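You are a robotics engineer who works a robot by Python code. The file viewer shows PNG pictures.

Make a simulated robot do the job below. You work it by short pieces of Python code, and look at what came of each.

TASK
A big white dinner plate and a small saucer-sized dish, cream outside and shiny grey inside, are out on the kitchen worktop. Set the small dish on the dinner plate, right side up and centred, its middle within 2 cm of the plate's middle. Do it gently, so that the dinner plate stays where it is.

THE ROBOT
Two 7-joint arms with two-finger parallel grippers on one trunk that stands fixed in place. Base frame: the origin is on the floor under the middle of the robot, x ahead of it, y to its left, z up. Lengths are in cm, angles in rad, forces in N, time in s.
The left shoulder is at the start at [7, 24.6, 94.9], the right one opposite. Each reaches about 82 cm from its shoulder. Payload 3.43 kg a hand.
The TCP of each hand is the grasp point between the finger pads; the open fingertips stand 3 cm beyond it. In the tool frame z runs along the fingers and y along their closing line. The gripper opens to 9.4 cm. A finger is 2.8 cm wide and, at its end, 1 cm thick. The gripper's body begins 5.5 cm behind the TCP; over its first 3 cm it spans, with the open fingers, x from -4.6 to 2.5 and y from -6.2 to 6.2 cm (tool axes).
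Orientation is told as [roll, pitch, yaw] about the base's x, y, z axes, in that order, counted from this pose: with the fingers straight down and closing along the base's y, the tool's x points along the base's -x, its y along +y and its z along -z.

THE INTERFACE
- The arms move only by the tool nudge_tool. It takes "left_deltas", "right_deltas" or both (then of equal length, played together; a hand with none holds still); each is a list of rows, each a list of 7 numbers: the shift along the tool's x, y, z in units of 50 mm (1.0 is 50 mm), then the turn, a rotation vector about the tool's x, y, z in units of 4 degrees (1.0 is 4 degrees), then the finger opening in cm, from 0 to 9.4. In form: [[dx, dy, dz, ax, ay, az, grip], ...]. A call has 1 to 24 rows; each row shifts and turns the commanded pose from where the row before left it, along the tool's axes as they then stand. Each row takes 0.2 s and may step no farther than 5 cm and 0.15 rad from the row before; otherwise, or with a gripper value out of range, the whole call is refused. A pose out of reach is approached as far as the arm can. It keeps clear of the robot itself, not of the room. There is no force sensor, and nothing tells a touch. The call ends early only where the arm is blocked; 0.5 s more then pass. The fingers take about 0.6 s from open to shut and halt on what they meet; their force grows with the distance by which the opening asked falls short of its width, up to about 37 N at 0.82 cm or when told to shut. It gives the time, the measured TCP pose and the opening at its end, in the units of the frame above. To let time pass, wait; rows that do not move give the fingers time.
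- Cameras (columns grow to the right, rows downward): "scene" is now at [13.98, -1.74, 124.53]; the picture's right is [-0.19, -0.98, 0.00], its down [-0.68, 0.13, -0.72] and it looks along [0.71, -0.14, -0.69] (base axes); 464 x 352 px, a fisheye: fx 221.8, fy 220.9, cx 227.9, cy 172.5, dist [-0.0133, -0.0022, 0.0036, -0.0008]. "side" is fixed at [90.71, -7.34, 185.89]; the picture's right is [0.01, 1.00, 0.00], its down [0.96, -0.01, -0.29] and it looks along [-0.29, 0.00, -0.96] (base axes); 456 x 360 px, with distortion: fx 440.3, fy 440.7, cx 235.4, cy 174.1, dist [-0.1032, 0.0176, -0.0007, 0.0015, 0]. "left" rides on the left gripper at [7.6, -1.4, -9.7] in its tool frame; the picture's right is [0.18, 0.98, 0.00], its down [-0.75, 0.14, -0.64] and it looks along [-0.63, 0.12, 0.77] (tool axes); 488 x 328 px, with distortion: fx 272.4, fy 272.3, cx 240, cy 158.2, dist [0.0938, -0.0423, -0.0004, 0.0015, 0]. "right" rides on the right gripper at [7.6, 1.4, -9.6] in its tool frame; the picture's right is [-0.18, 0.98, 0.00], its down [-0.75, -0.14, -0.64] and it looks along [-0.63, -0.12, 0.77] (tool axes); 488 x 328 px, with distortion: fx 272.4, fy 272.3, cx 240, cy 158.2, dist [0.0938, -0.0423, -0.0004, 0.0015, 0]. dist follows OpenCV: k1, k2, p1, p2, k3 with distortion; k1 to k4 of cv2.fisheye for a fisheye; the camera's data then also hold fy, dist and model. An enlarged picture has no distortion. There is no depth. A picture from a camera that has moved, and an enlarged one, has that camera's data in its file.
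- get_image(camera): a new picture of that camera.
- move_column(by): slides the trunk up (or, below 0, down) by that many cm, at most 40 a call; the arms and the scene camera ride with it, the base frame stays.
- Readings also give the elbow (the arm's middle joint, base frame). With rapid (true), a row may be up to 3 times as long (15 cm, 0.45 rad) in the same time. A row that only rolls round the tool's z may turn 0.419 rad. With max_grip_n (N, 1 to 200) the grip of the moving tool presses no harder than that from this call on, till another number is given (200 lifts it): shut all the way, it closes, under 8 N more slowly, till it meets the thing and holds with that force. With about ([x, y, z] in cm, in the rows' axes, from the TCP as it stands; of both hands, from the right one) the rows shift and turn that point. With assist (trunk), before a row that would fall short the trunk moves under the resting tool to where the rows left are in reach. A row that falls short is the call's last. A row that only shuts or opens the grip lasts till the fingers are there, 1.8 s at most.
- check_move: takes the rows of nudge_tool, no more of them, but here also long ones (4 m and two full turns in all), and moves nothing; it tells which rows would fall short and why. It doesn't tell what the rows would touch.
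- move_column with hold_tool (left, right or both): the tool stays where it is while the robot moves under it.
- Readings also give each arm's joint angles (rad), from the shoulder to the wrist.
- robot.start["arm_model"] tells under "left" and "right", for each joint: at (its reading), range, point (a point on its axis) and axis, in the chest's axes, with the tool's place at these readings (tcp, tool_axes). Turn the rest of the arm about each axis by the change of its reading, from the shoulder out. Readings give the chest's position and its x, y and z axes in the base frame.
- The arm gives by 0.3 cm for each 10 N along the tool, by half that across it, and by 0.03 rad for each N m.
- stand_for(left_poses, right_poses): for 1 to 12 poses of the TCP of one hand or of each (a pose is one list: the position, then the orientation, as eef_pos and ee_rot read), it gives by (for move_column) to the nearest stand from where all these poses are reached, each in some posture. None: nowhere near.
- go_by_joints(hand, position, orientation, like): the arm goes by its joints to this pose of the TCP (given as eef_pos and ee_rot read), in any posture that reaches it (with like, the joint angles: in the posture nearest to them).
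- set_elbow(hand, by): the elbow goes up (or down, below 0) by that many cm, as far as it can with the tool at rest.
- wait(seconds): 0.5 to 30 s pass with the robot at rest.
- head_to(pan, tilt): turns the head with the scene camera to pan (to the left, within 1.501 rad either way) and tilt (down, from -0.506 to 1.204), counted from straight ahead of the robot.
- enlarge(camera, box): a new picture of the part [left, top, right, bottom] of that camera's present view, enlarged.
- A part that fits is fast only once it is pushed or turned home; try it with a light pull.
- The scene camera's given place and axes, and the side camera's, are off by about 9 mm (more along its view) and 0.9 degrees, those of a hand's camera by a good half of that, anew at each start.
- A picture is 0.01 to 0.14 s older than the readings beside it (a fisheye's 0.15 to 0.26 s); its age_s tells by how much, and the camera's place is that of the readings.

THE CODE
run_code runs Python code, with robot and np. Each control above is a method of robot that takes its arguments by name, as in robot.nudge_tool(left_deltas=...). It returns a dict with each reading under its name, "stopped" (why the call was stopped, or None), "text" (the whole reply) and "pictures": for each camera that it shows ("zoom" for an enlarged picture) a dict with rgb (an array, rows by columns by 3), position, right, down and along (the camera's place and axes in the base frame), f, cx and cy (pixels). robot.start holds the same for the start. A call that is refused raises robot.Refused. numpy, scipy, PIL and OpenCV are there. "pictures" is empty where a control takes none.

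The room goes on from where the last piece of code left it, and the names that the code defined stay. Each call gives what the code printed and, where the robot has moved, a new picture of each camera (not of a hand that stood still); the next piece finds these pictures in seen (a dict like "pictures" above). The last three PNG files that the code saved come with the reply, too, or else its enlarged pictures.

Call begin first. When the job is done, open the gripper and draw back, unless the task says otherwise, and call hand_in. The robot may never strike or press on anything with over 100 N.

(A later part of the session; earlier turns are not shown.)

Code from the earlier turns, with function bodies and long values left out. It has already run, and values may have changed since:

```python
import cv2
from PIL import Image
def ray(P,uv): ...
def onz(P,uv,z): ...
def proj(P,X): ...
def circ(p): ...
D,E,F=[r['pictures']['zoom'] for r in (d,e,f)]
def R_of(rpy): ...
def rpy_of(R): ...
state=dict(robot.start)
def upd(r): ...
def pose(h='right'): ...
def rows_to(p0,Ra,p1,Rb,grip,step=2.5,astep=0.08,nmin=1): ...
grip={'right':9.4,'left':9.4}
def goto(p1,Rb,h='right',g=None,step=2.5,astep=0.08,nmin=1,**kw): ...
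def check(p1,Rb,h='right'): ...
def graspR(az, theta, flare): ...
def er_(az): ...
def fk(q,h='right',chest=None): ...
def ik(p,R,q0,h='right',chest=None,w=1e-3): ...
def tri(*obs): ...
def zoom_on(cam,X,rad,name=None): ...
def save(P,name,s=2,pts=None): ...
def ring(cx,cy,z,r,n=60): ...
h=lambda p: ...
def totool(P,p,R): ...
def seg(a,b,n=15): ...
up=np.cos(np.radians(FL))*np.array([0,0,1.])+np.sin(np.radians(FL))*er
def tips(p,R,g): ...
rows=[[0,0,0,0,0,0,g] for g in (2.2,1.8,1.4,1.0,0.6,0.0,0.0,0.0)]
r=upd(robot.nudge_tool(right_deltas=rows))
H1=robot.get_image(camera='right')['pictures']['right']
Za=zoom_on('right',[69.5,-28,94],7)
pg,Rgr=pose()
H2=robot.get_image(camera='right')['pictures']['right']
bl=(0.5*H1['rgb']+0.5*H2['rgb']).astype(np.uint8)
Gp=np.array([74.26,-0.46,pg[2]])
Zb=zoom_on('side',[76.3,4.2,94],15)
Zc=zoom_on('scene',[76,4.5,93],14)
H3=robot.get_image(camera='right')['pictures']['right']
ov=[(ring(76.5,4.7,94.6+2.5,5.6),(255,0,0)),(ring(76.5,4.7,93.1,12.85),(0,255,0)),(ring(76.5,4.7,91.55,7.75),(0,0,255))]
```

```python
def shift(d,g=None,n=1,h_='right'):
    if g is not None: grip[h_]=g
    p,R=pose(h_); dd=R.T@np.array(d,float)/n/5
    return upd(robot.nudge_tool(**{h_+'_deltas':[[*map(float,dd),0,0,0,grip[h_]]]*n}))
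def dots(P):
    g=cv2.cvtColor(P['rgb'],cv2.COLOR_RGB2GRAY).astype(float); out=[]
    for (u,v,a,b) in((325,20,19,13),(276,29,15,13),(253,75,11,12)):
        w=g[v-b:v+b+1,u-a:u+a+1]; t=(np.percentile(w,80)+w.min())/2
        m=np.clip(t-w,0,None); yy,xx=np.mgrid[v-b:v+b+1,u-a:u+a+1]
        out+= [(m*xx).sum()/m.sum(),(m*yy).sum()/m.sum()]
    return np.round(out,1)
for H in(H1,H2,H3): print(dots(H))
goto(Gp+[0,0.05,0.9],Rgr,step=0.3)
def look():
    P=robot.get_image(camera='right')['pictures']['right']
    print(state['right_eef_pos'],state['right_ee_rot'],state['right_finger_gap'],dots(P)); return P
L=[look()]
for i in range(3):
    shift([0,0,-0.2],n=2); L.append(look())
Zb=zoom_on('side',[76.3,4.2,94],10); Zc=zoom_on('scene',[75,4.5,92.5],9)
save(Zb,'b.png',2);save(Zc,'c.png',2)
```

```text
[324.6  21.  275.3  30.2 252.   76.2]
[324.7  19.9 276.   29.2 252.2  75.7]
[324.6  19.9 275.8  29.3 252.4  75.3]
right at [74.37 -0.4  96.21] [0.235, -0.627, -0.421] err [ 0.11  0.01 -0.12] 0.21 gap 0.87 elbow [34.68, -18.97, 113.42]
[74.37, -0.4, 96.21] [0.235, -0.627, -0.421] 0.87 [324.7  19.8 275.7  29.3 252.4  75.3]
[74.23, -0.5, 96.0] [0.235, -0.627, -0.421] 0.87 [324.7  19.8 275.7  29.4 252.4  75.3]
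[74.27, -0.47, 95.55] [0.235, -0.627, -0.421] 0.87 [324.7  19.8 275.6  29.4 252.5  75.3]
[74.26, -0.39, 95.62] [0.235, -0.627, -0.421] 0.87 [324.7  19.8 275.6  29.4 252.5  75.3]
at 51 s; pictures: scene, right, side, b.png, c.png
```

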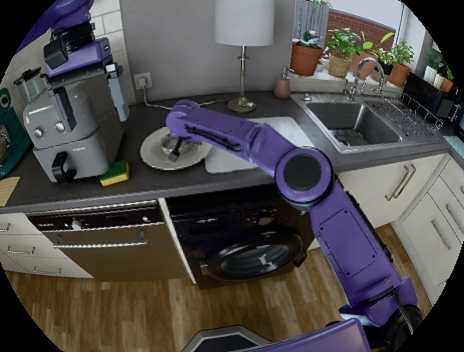

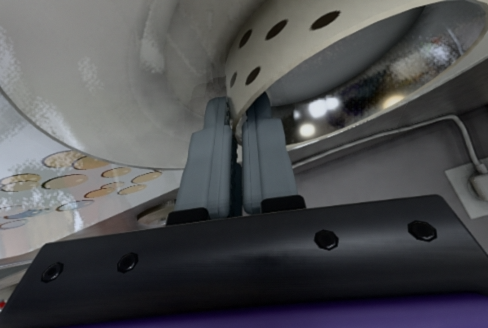

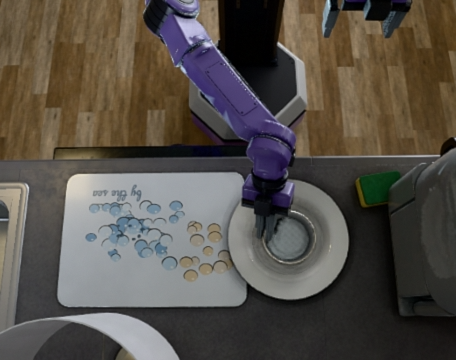

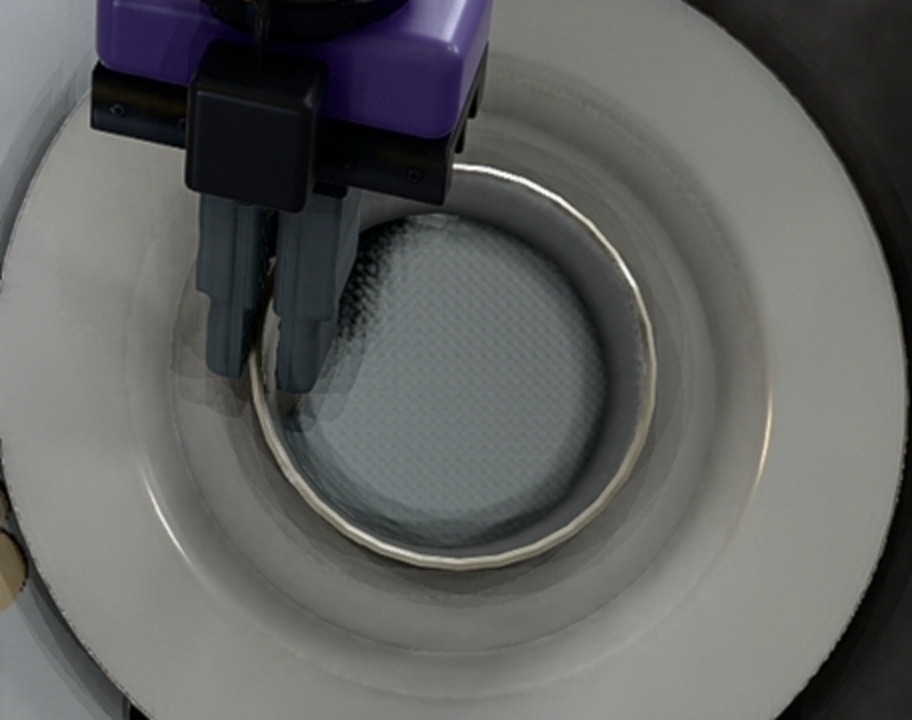

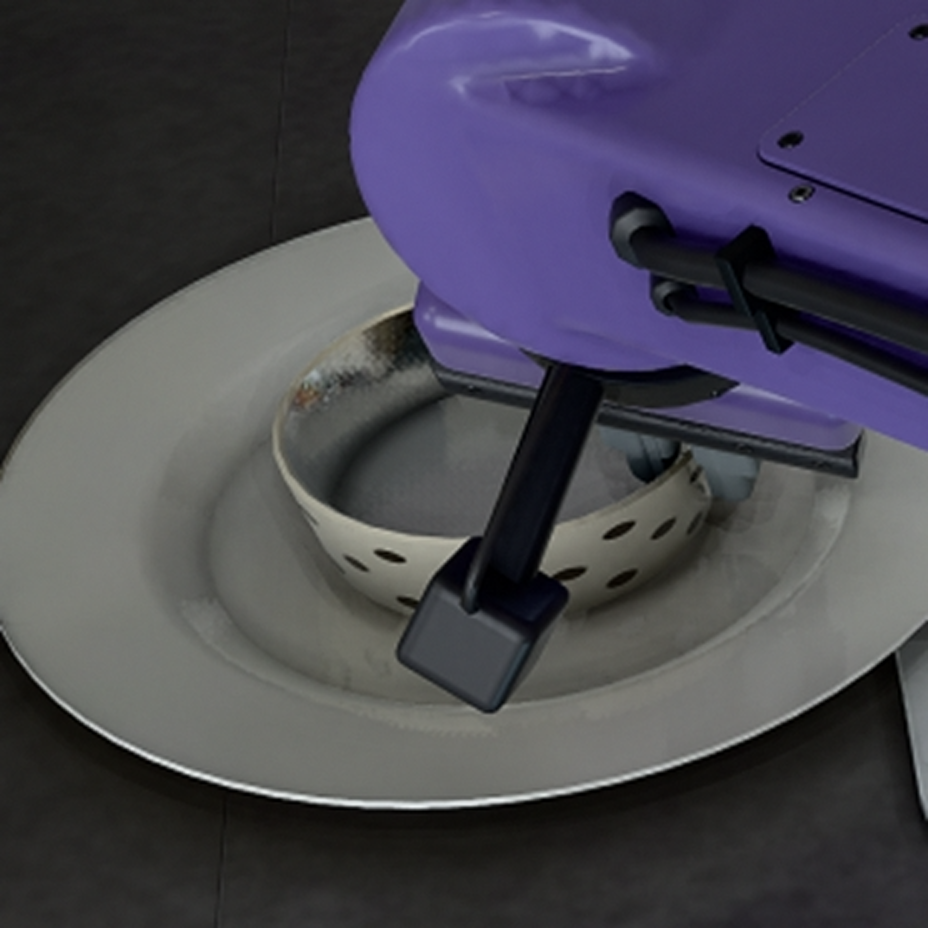

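```python
def bgflow(P,Q):
    a=cv2.cvtColor(P['rgb'],cv2.COLOR_RGB2GRAY).astype(np.float32); b=cv2.cvtColor(Q['rgb'],cv2.COLOR_RGB2GRAY).astype(np.float32)
    a=cv2.GaussianBlur(a,(0,0),1.0); b=cv2.GaussianBlur(b,(0,0),1.0)
    m=np.zeros(a.shape,np.uint8); m[135:200,35:165]=255
    W=np.eye(2,3,dtype=np.float32)
    _,W=cv2.findTransformECC(a,b,W,cv2.MOTION_TRANSLATION,(3,50,1e-5),m,1)
    return np.round(W[:,2],2)
for i in range(len(L)-1): print(bgflow(L[i],L[i+1]))
d0=dots(L[-1])
for i in range(5):
    shift([0,0,-0.12],n=2); L.append(look()); fl=bgflow(L[-2],L[-1]); print('  flow',fl)
    if np.abs(dots(L[-1])-d0).max()>0.5 or abs(fl[1])<0.4: print('touch?'); break
```

```text
[1.37 1.7 ]
[-1.56  4.29]
[-0.45  2.17]
[74.2, -0.33, 95.58] [0.242, -0.626, -0.423] 0.87 [325.3  20.3 276.1  29.6 252.7  75.4]
  flow [0.81 1.73]
touch?
at 51 s; pictures: scene, side
```

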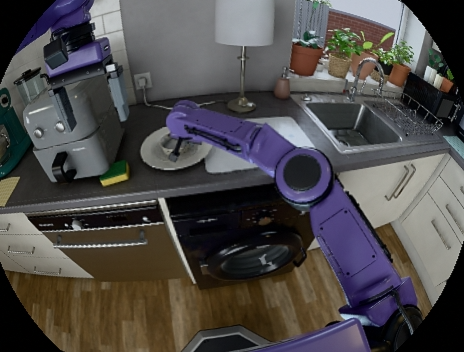

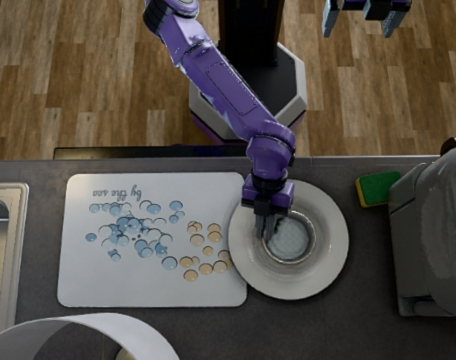

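```python
shift([0,0,-0.1],n=2); L.append(look()); print(bgflow(L[-2],L[-1]))
```

```text
[74.18, -0.33, 95.57] [0.24, -0.625, -0.425] 0.87 [325.5  20.5 276.3  29.7 252.9  75.4]
[0.45 0.19]
at 52 s; pictures: scene, side
```

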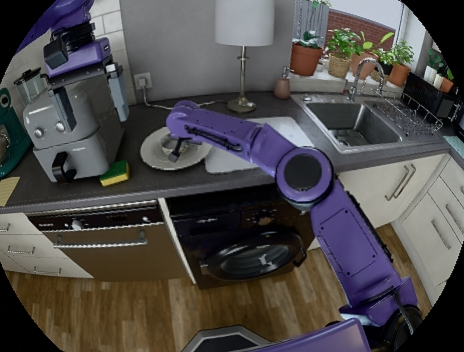

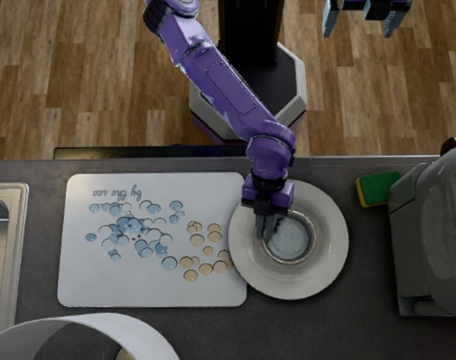

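```python
rows=[[0,0,0,0,0,0,g] for g in (0.4,0.8,1.2,1.6,2.0,2.4,2.4)]
r=upd(robot.nudge_tool(right_deltas=rows)); grip['right']=2.4
look()
Zb=zoom_on('side',[76.3,4.2,94],10); save(Zb,'b.png',2)
```

```text
[74.39, -0.52, 95.45] [0.241, -0.623, -0.424] 2.45 [328.7  21.1 278.3  30.2 254.5  76.7]
at 54 s; pictures: scene, right, side, b.png
```

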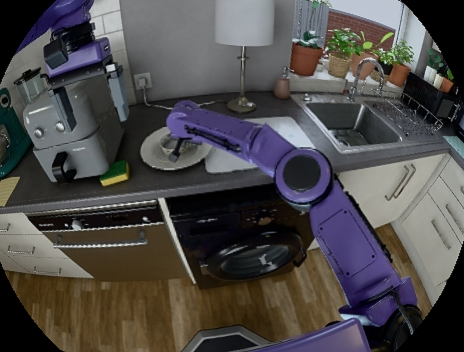

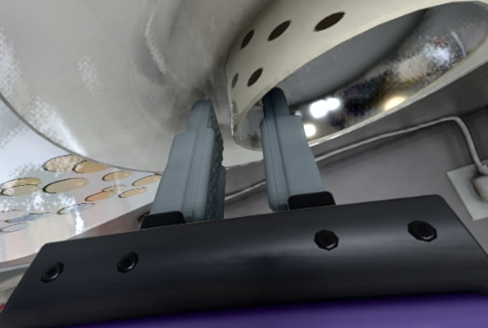

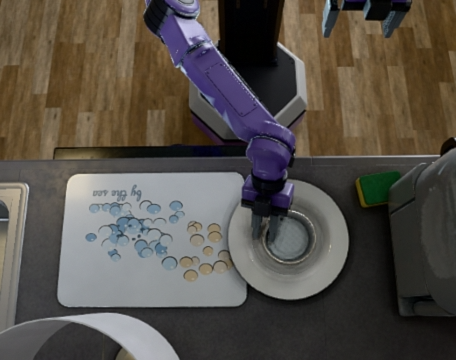

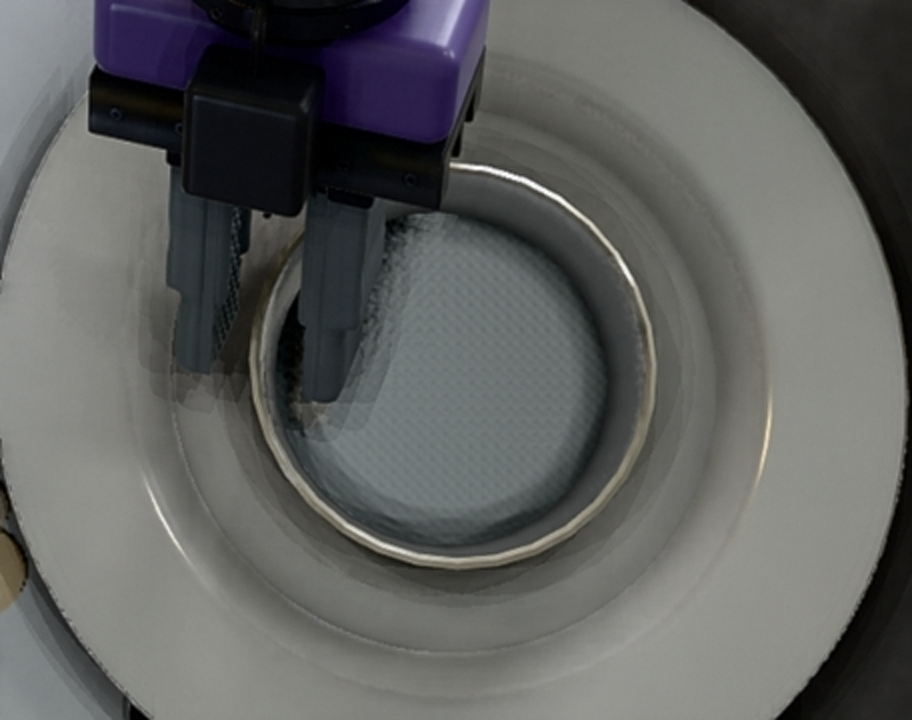

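```python
shift(4*up,n=8)
shift(5*up,n=4)
goto([50,-18,114],R_of([0.1,-0.4,-0.1]),g=9.4)
upd(robot.wait(seconds=2))
D2=robot.enlarge(camera='side',box=[215,165,365,315])['pictures']['zoom']
Zc=zoom_on('scene',[76,4.5,92.5],15)
save(D2,'b.png',2);save(Zc,'c.png',2)
now=robot.get_image(camera='side')['pictures']['side']['rgb']
df=np.abs(now.astype(int)-robot.start['pictures']['side']['rgb'].astype(int)).max(2)
dz=np.abs(D2['rgb'].astype(int)-D['rgb'].astype(int)).max(2)
Image.fromarray(np.clip(np.hstack([df,dz])*3,0,255).astype(np.uint8)).save('a.png')
```

```text
right at [ 49.96 -17.86 114.1 ] [0.101, -0.406, -0.097] err [-0.04  0.14  0.1 ] 0.4 gap 9.37 elbow [20.9, -43.7, 124.04]
at 62 s; pictures: scene, right, side, b.png, c.png, a.png
```

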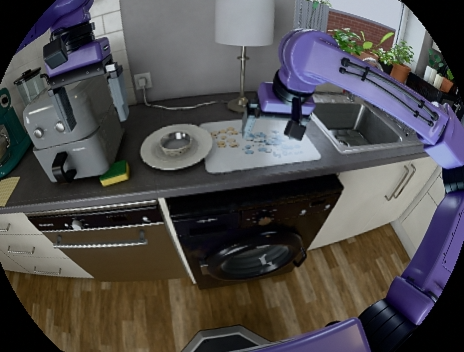

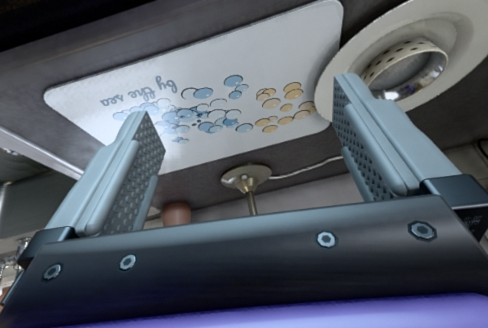

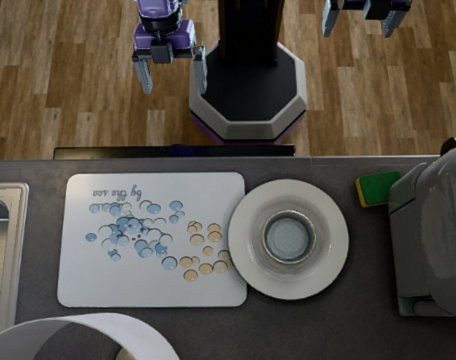

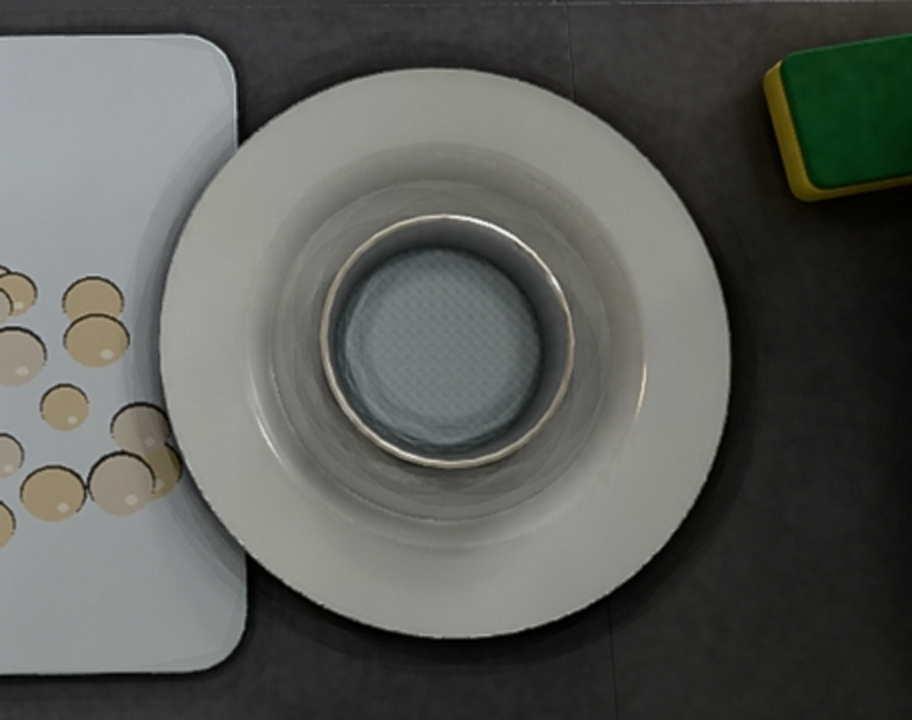

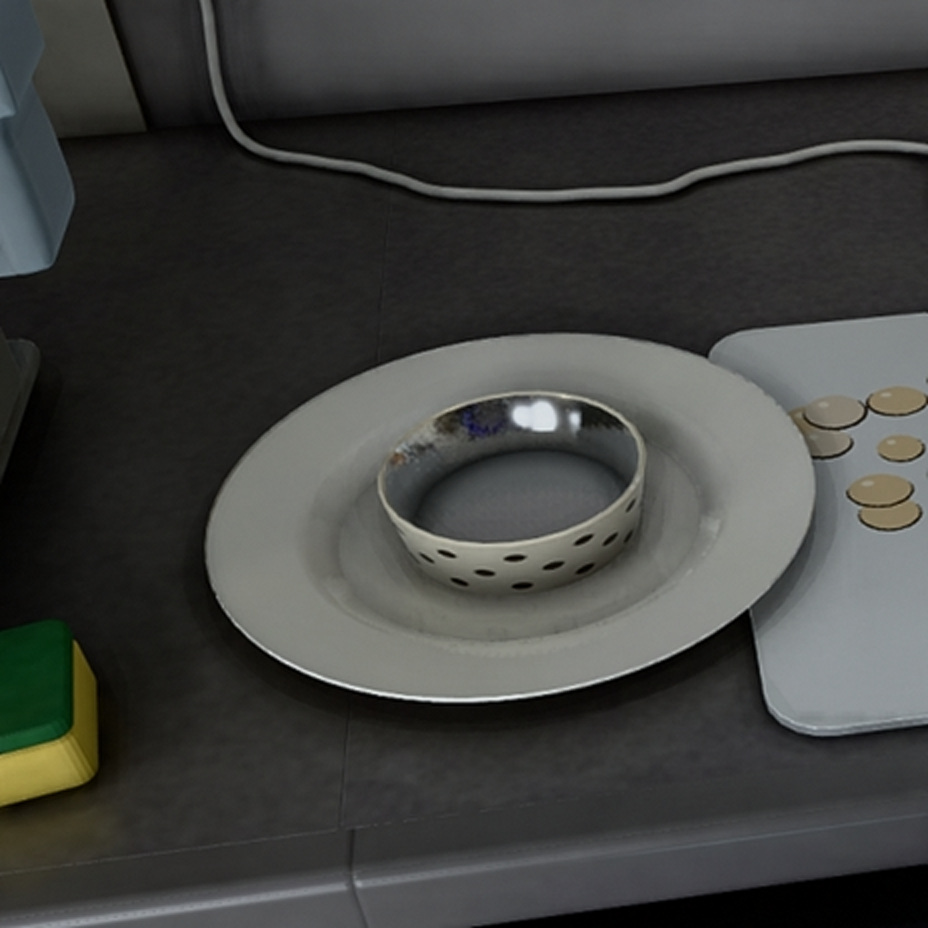

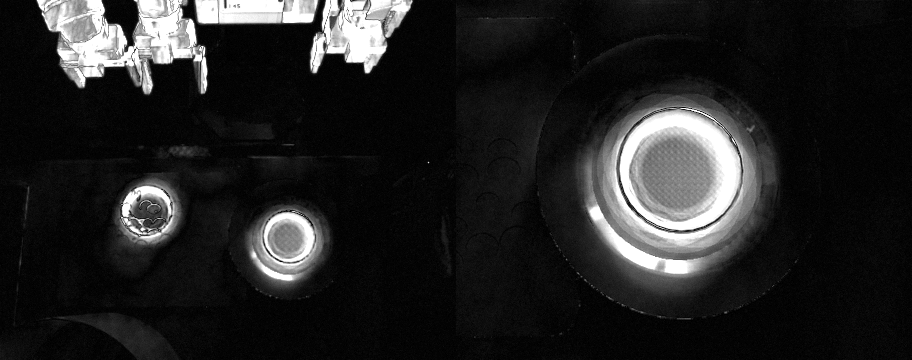

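```python
cd_=circ(onz(D2,h([(446,213),(320,340),(575,340),(448,469)]),94.6))
cp_=circ(onz(D2,h([(440,68),(160,355),(731,355),(450,639)]),93.1))
print(np.round(cd_,2),np.round(cp_,2),'offset',np.hypot(cd_[0]-cp_[0],cd_[1]-cp_[1]))
```

```text
[7.647e+01 4.030e+00 5.640e+00 2.000e-02] [7.638e+01 4.100e+00 1.279e+01 1.000e-02] offset 0.11366803600254168
at 62 s; pictures: none, as the robot has not moved
```

Request:
hand_in()

```text
Handed in.
```

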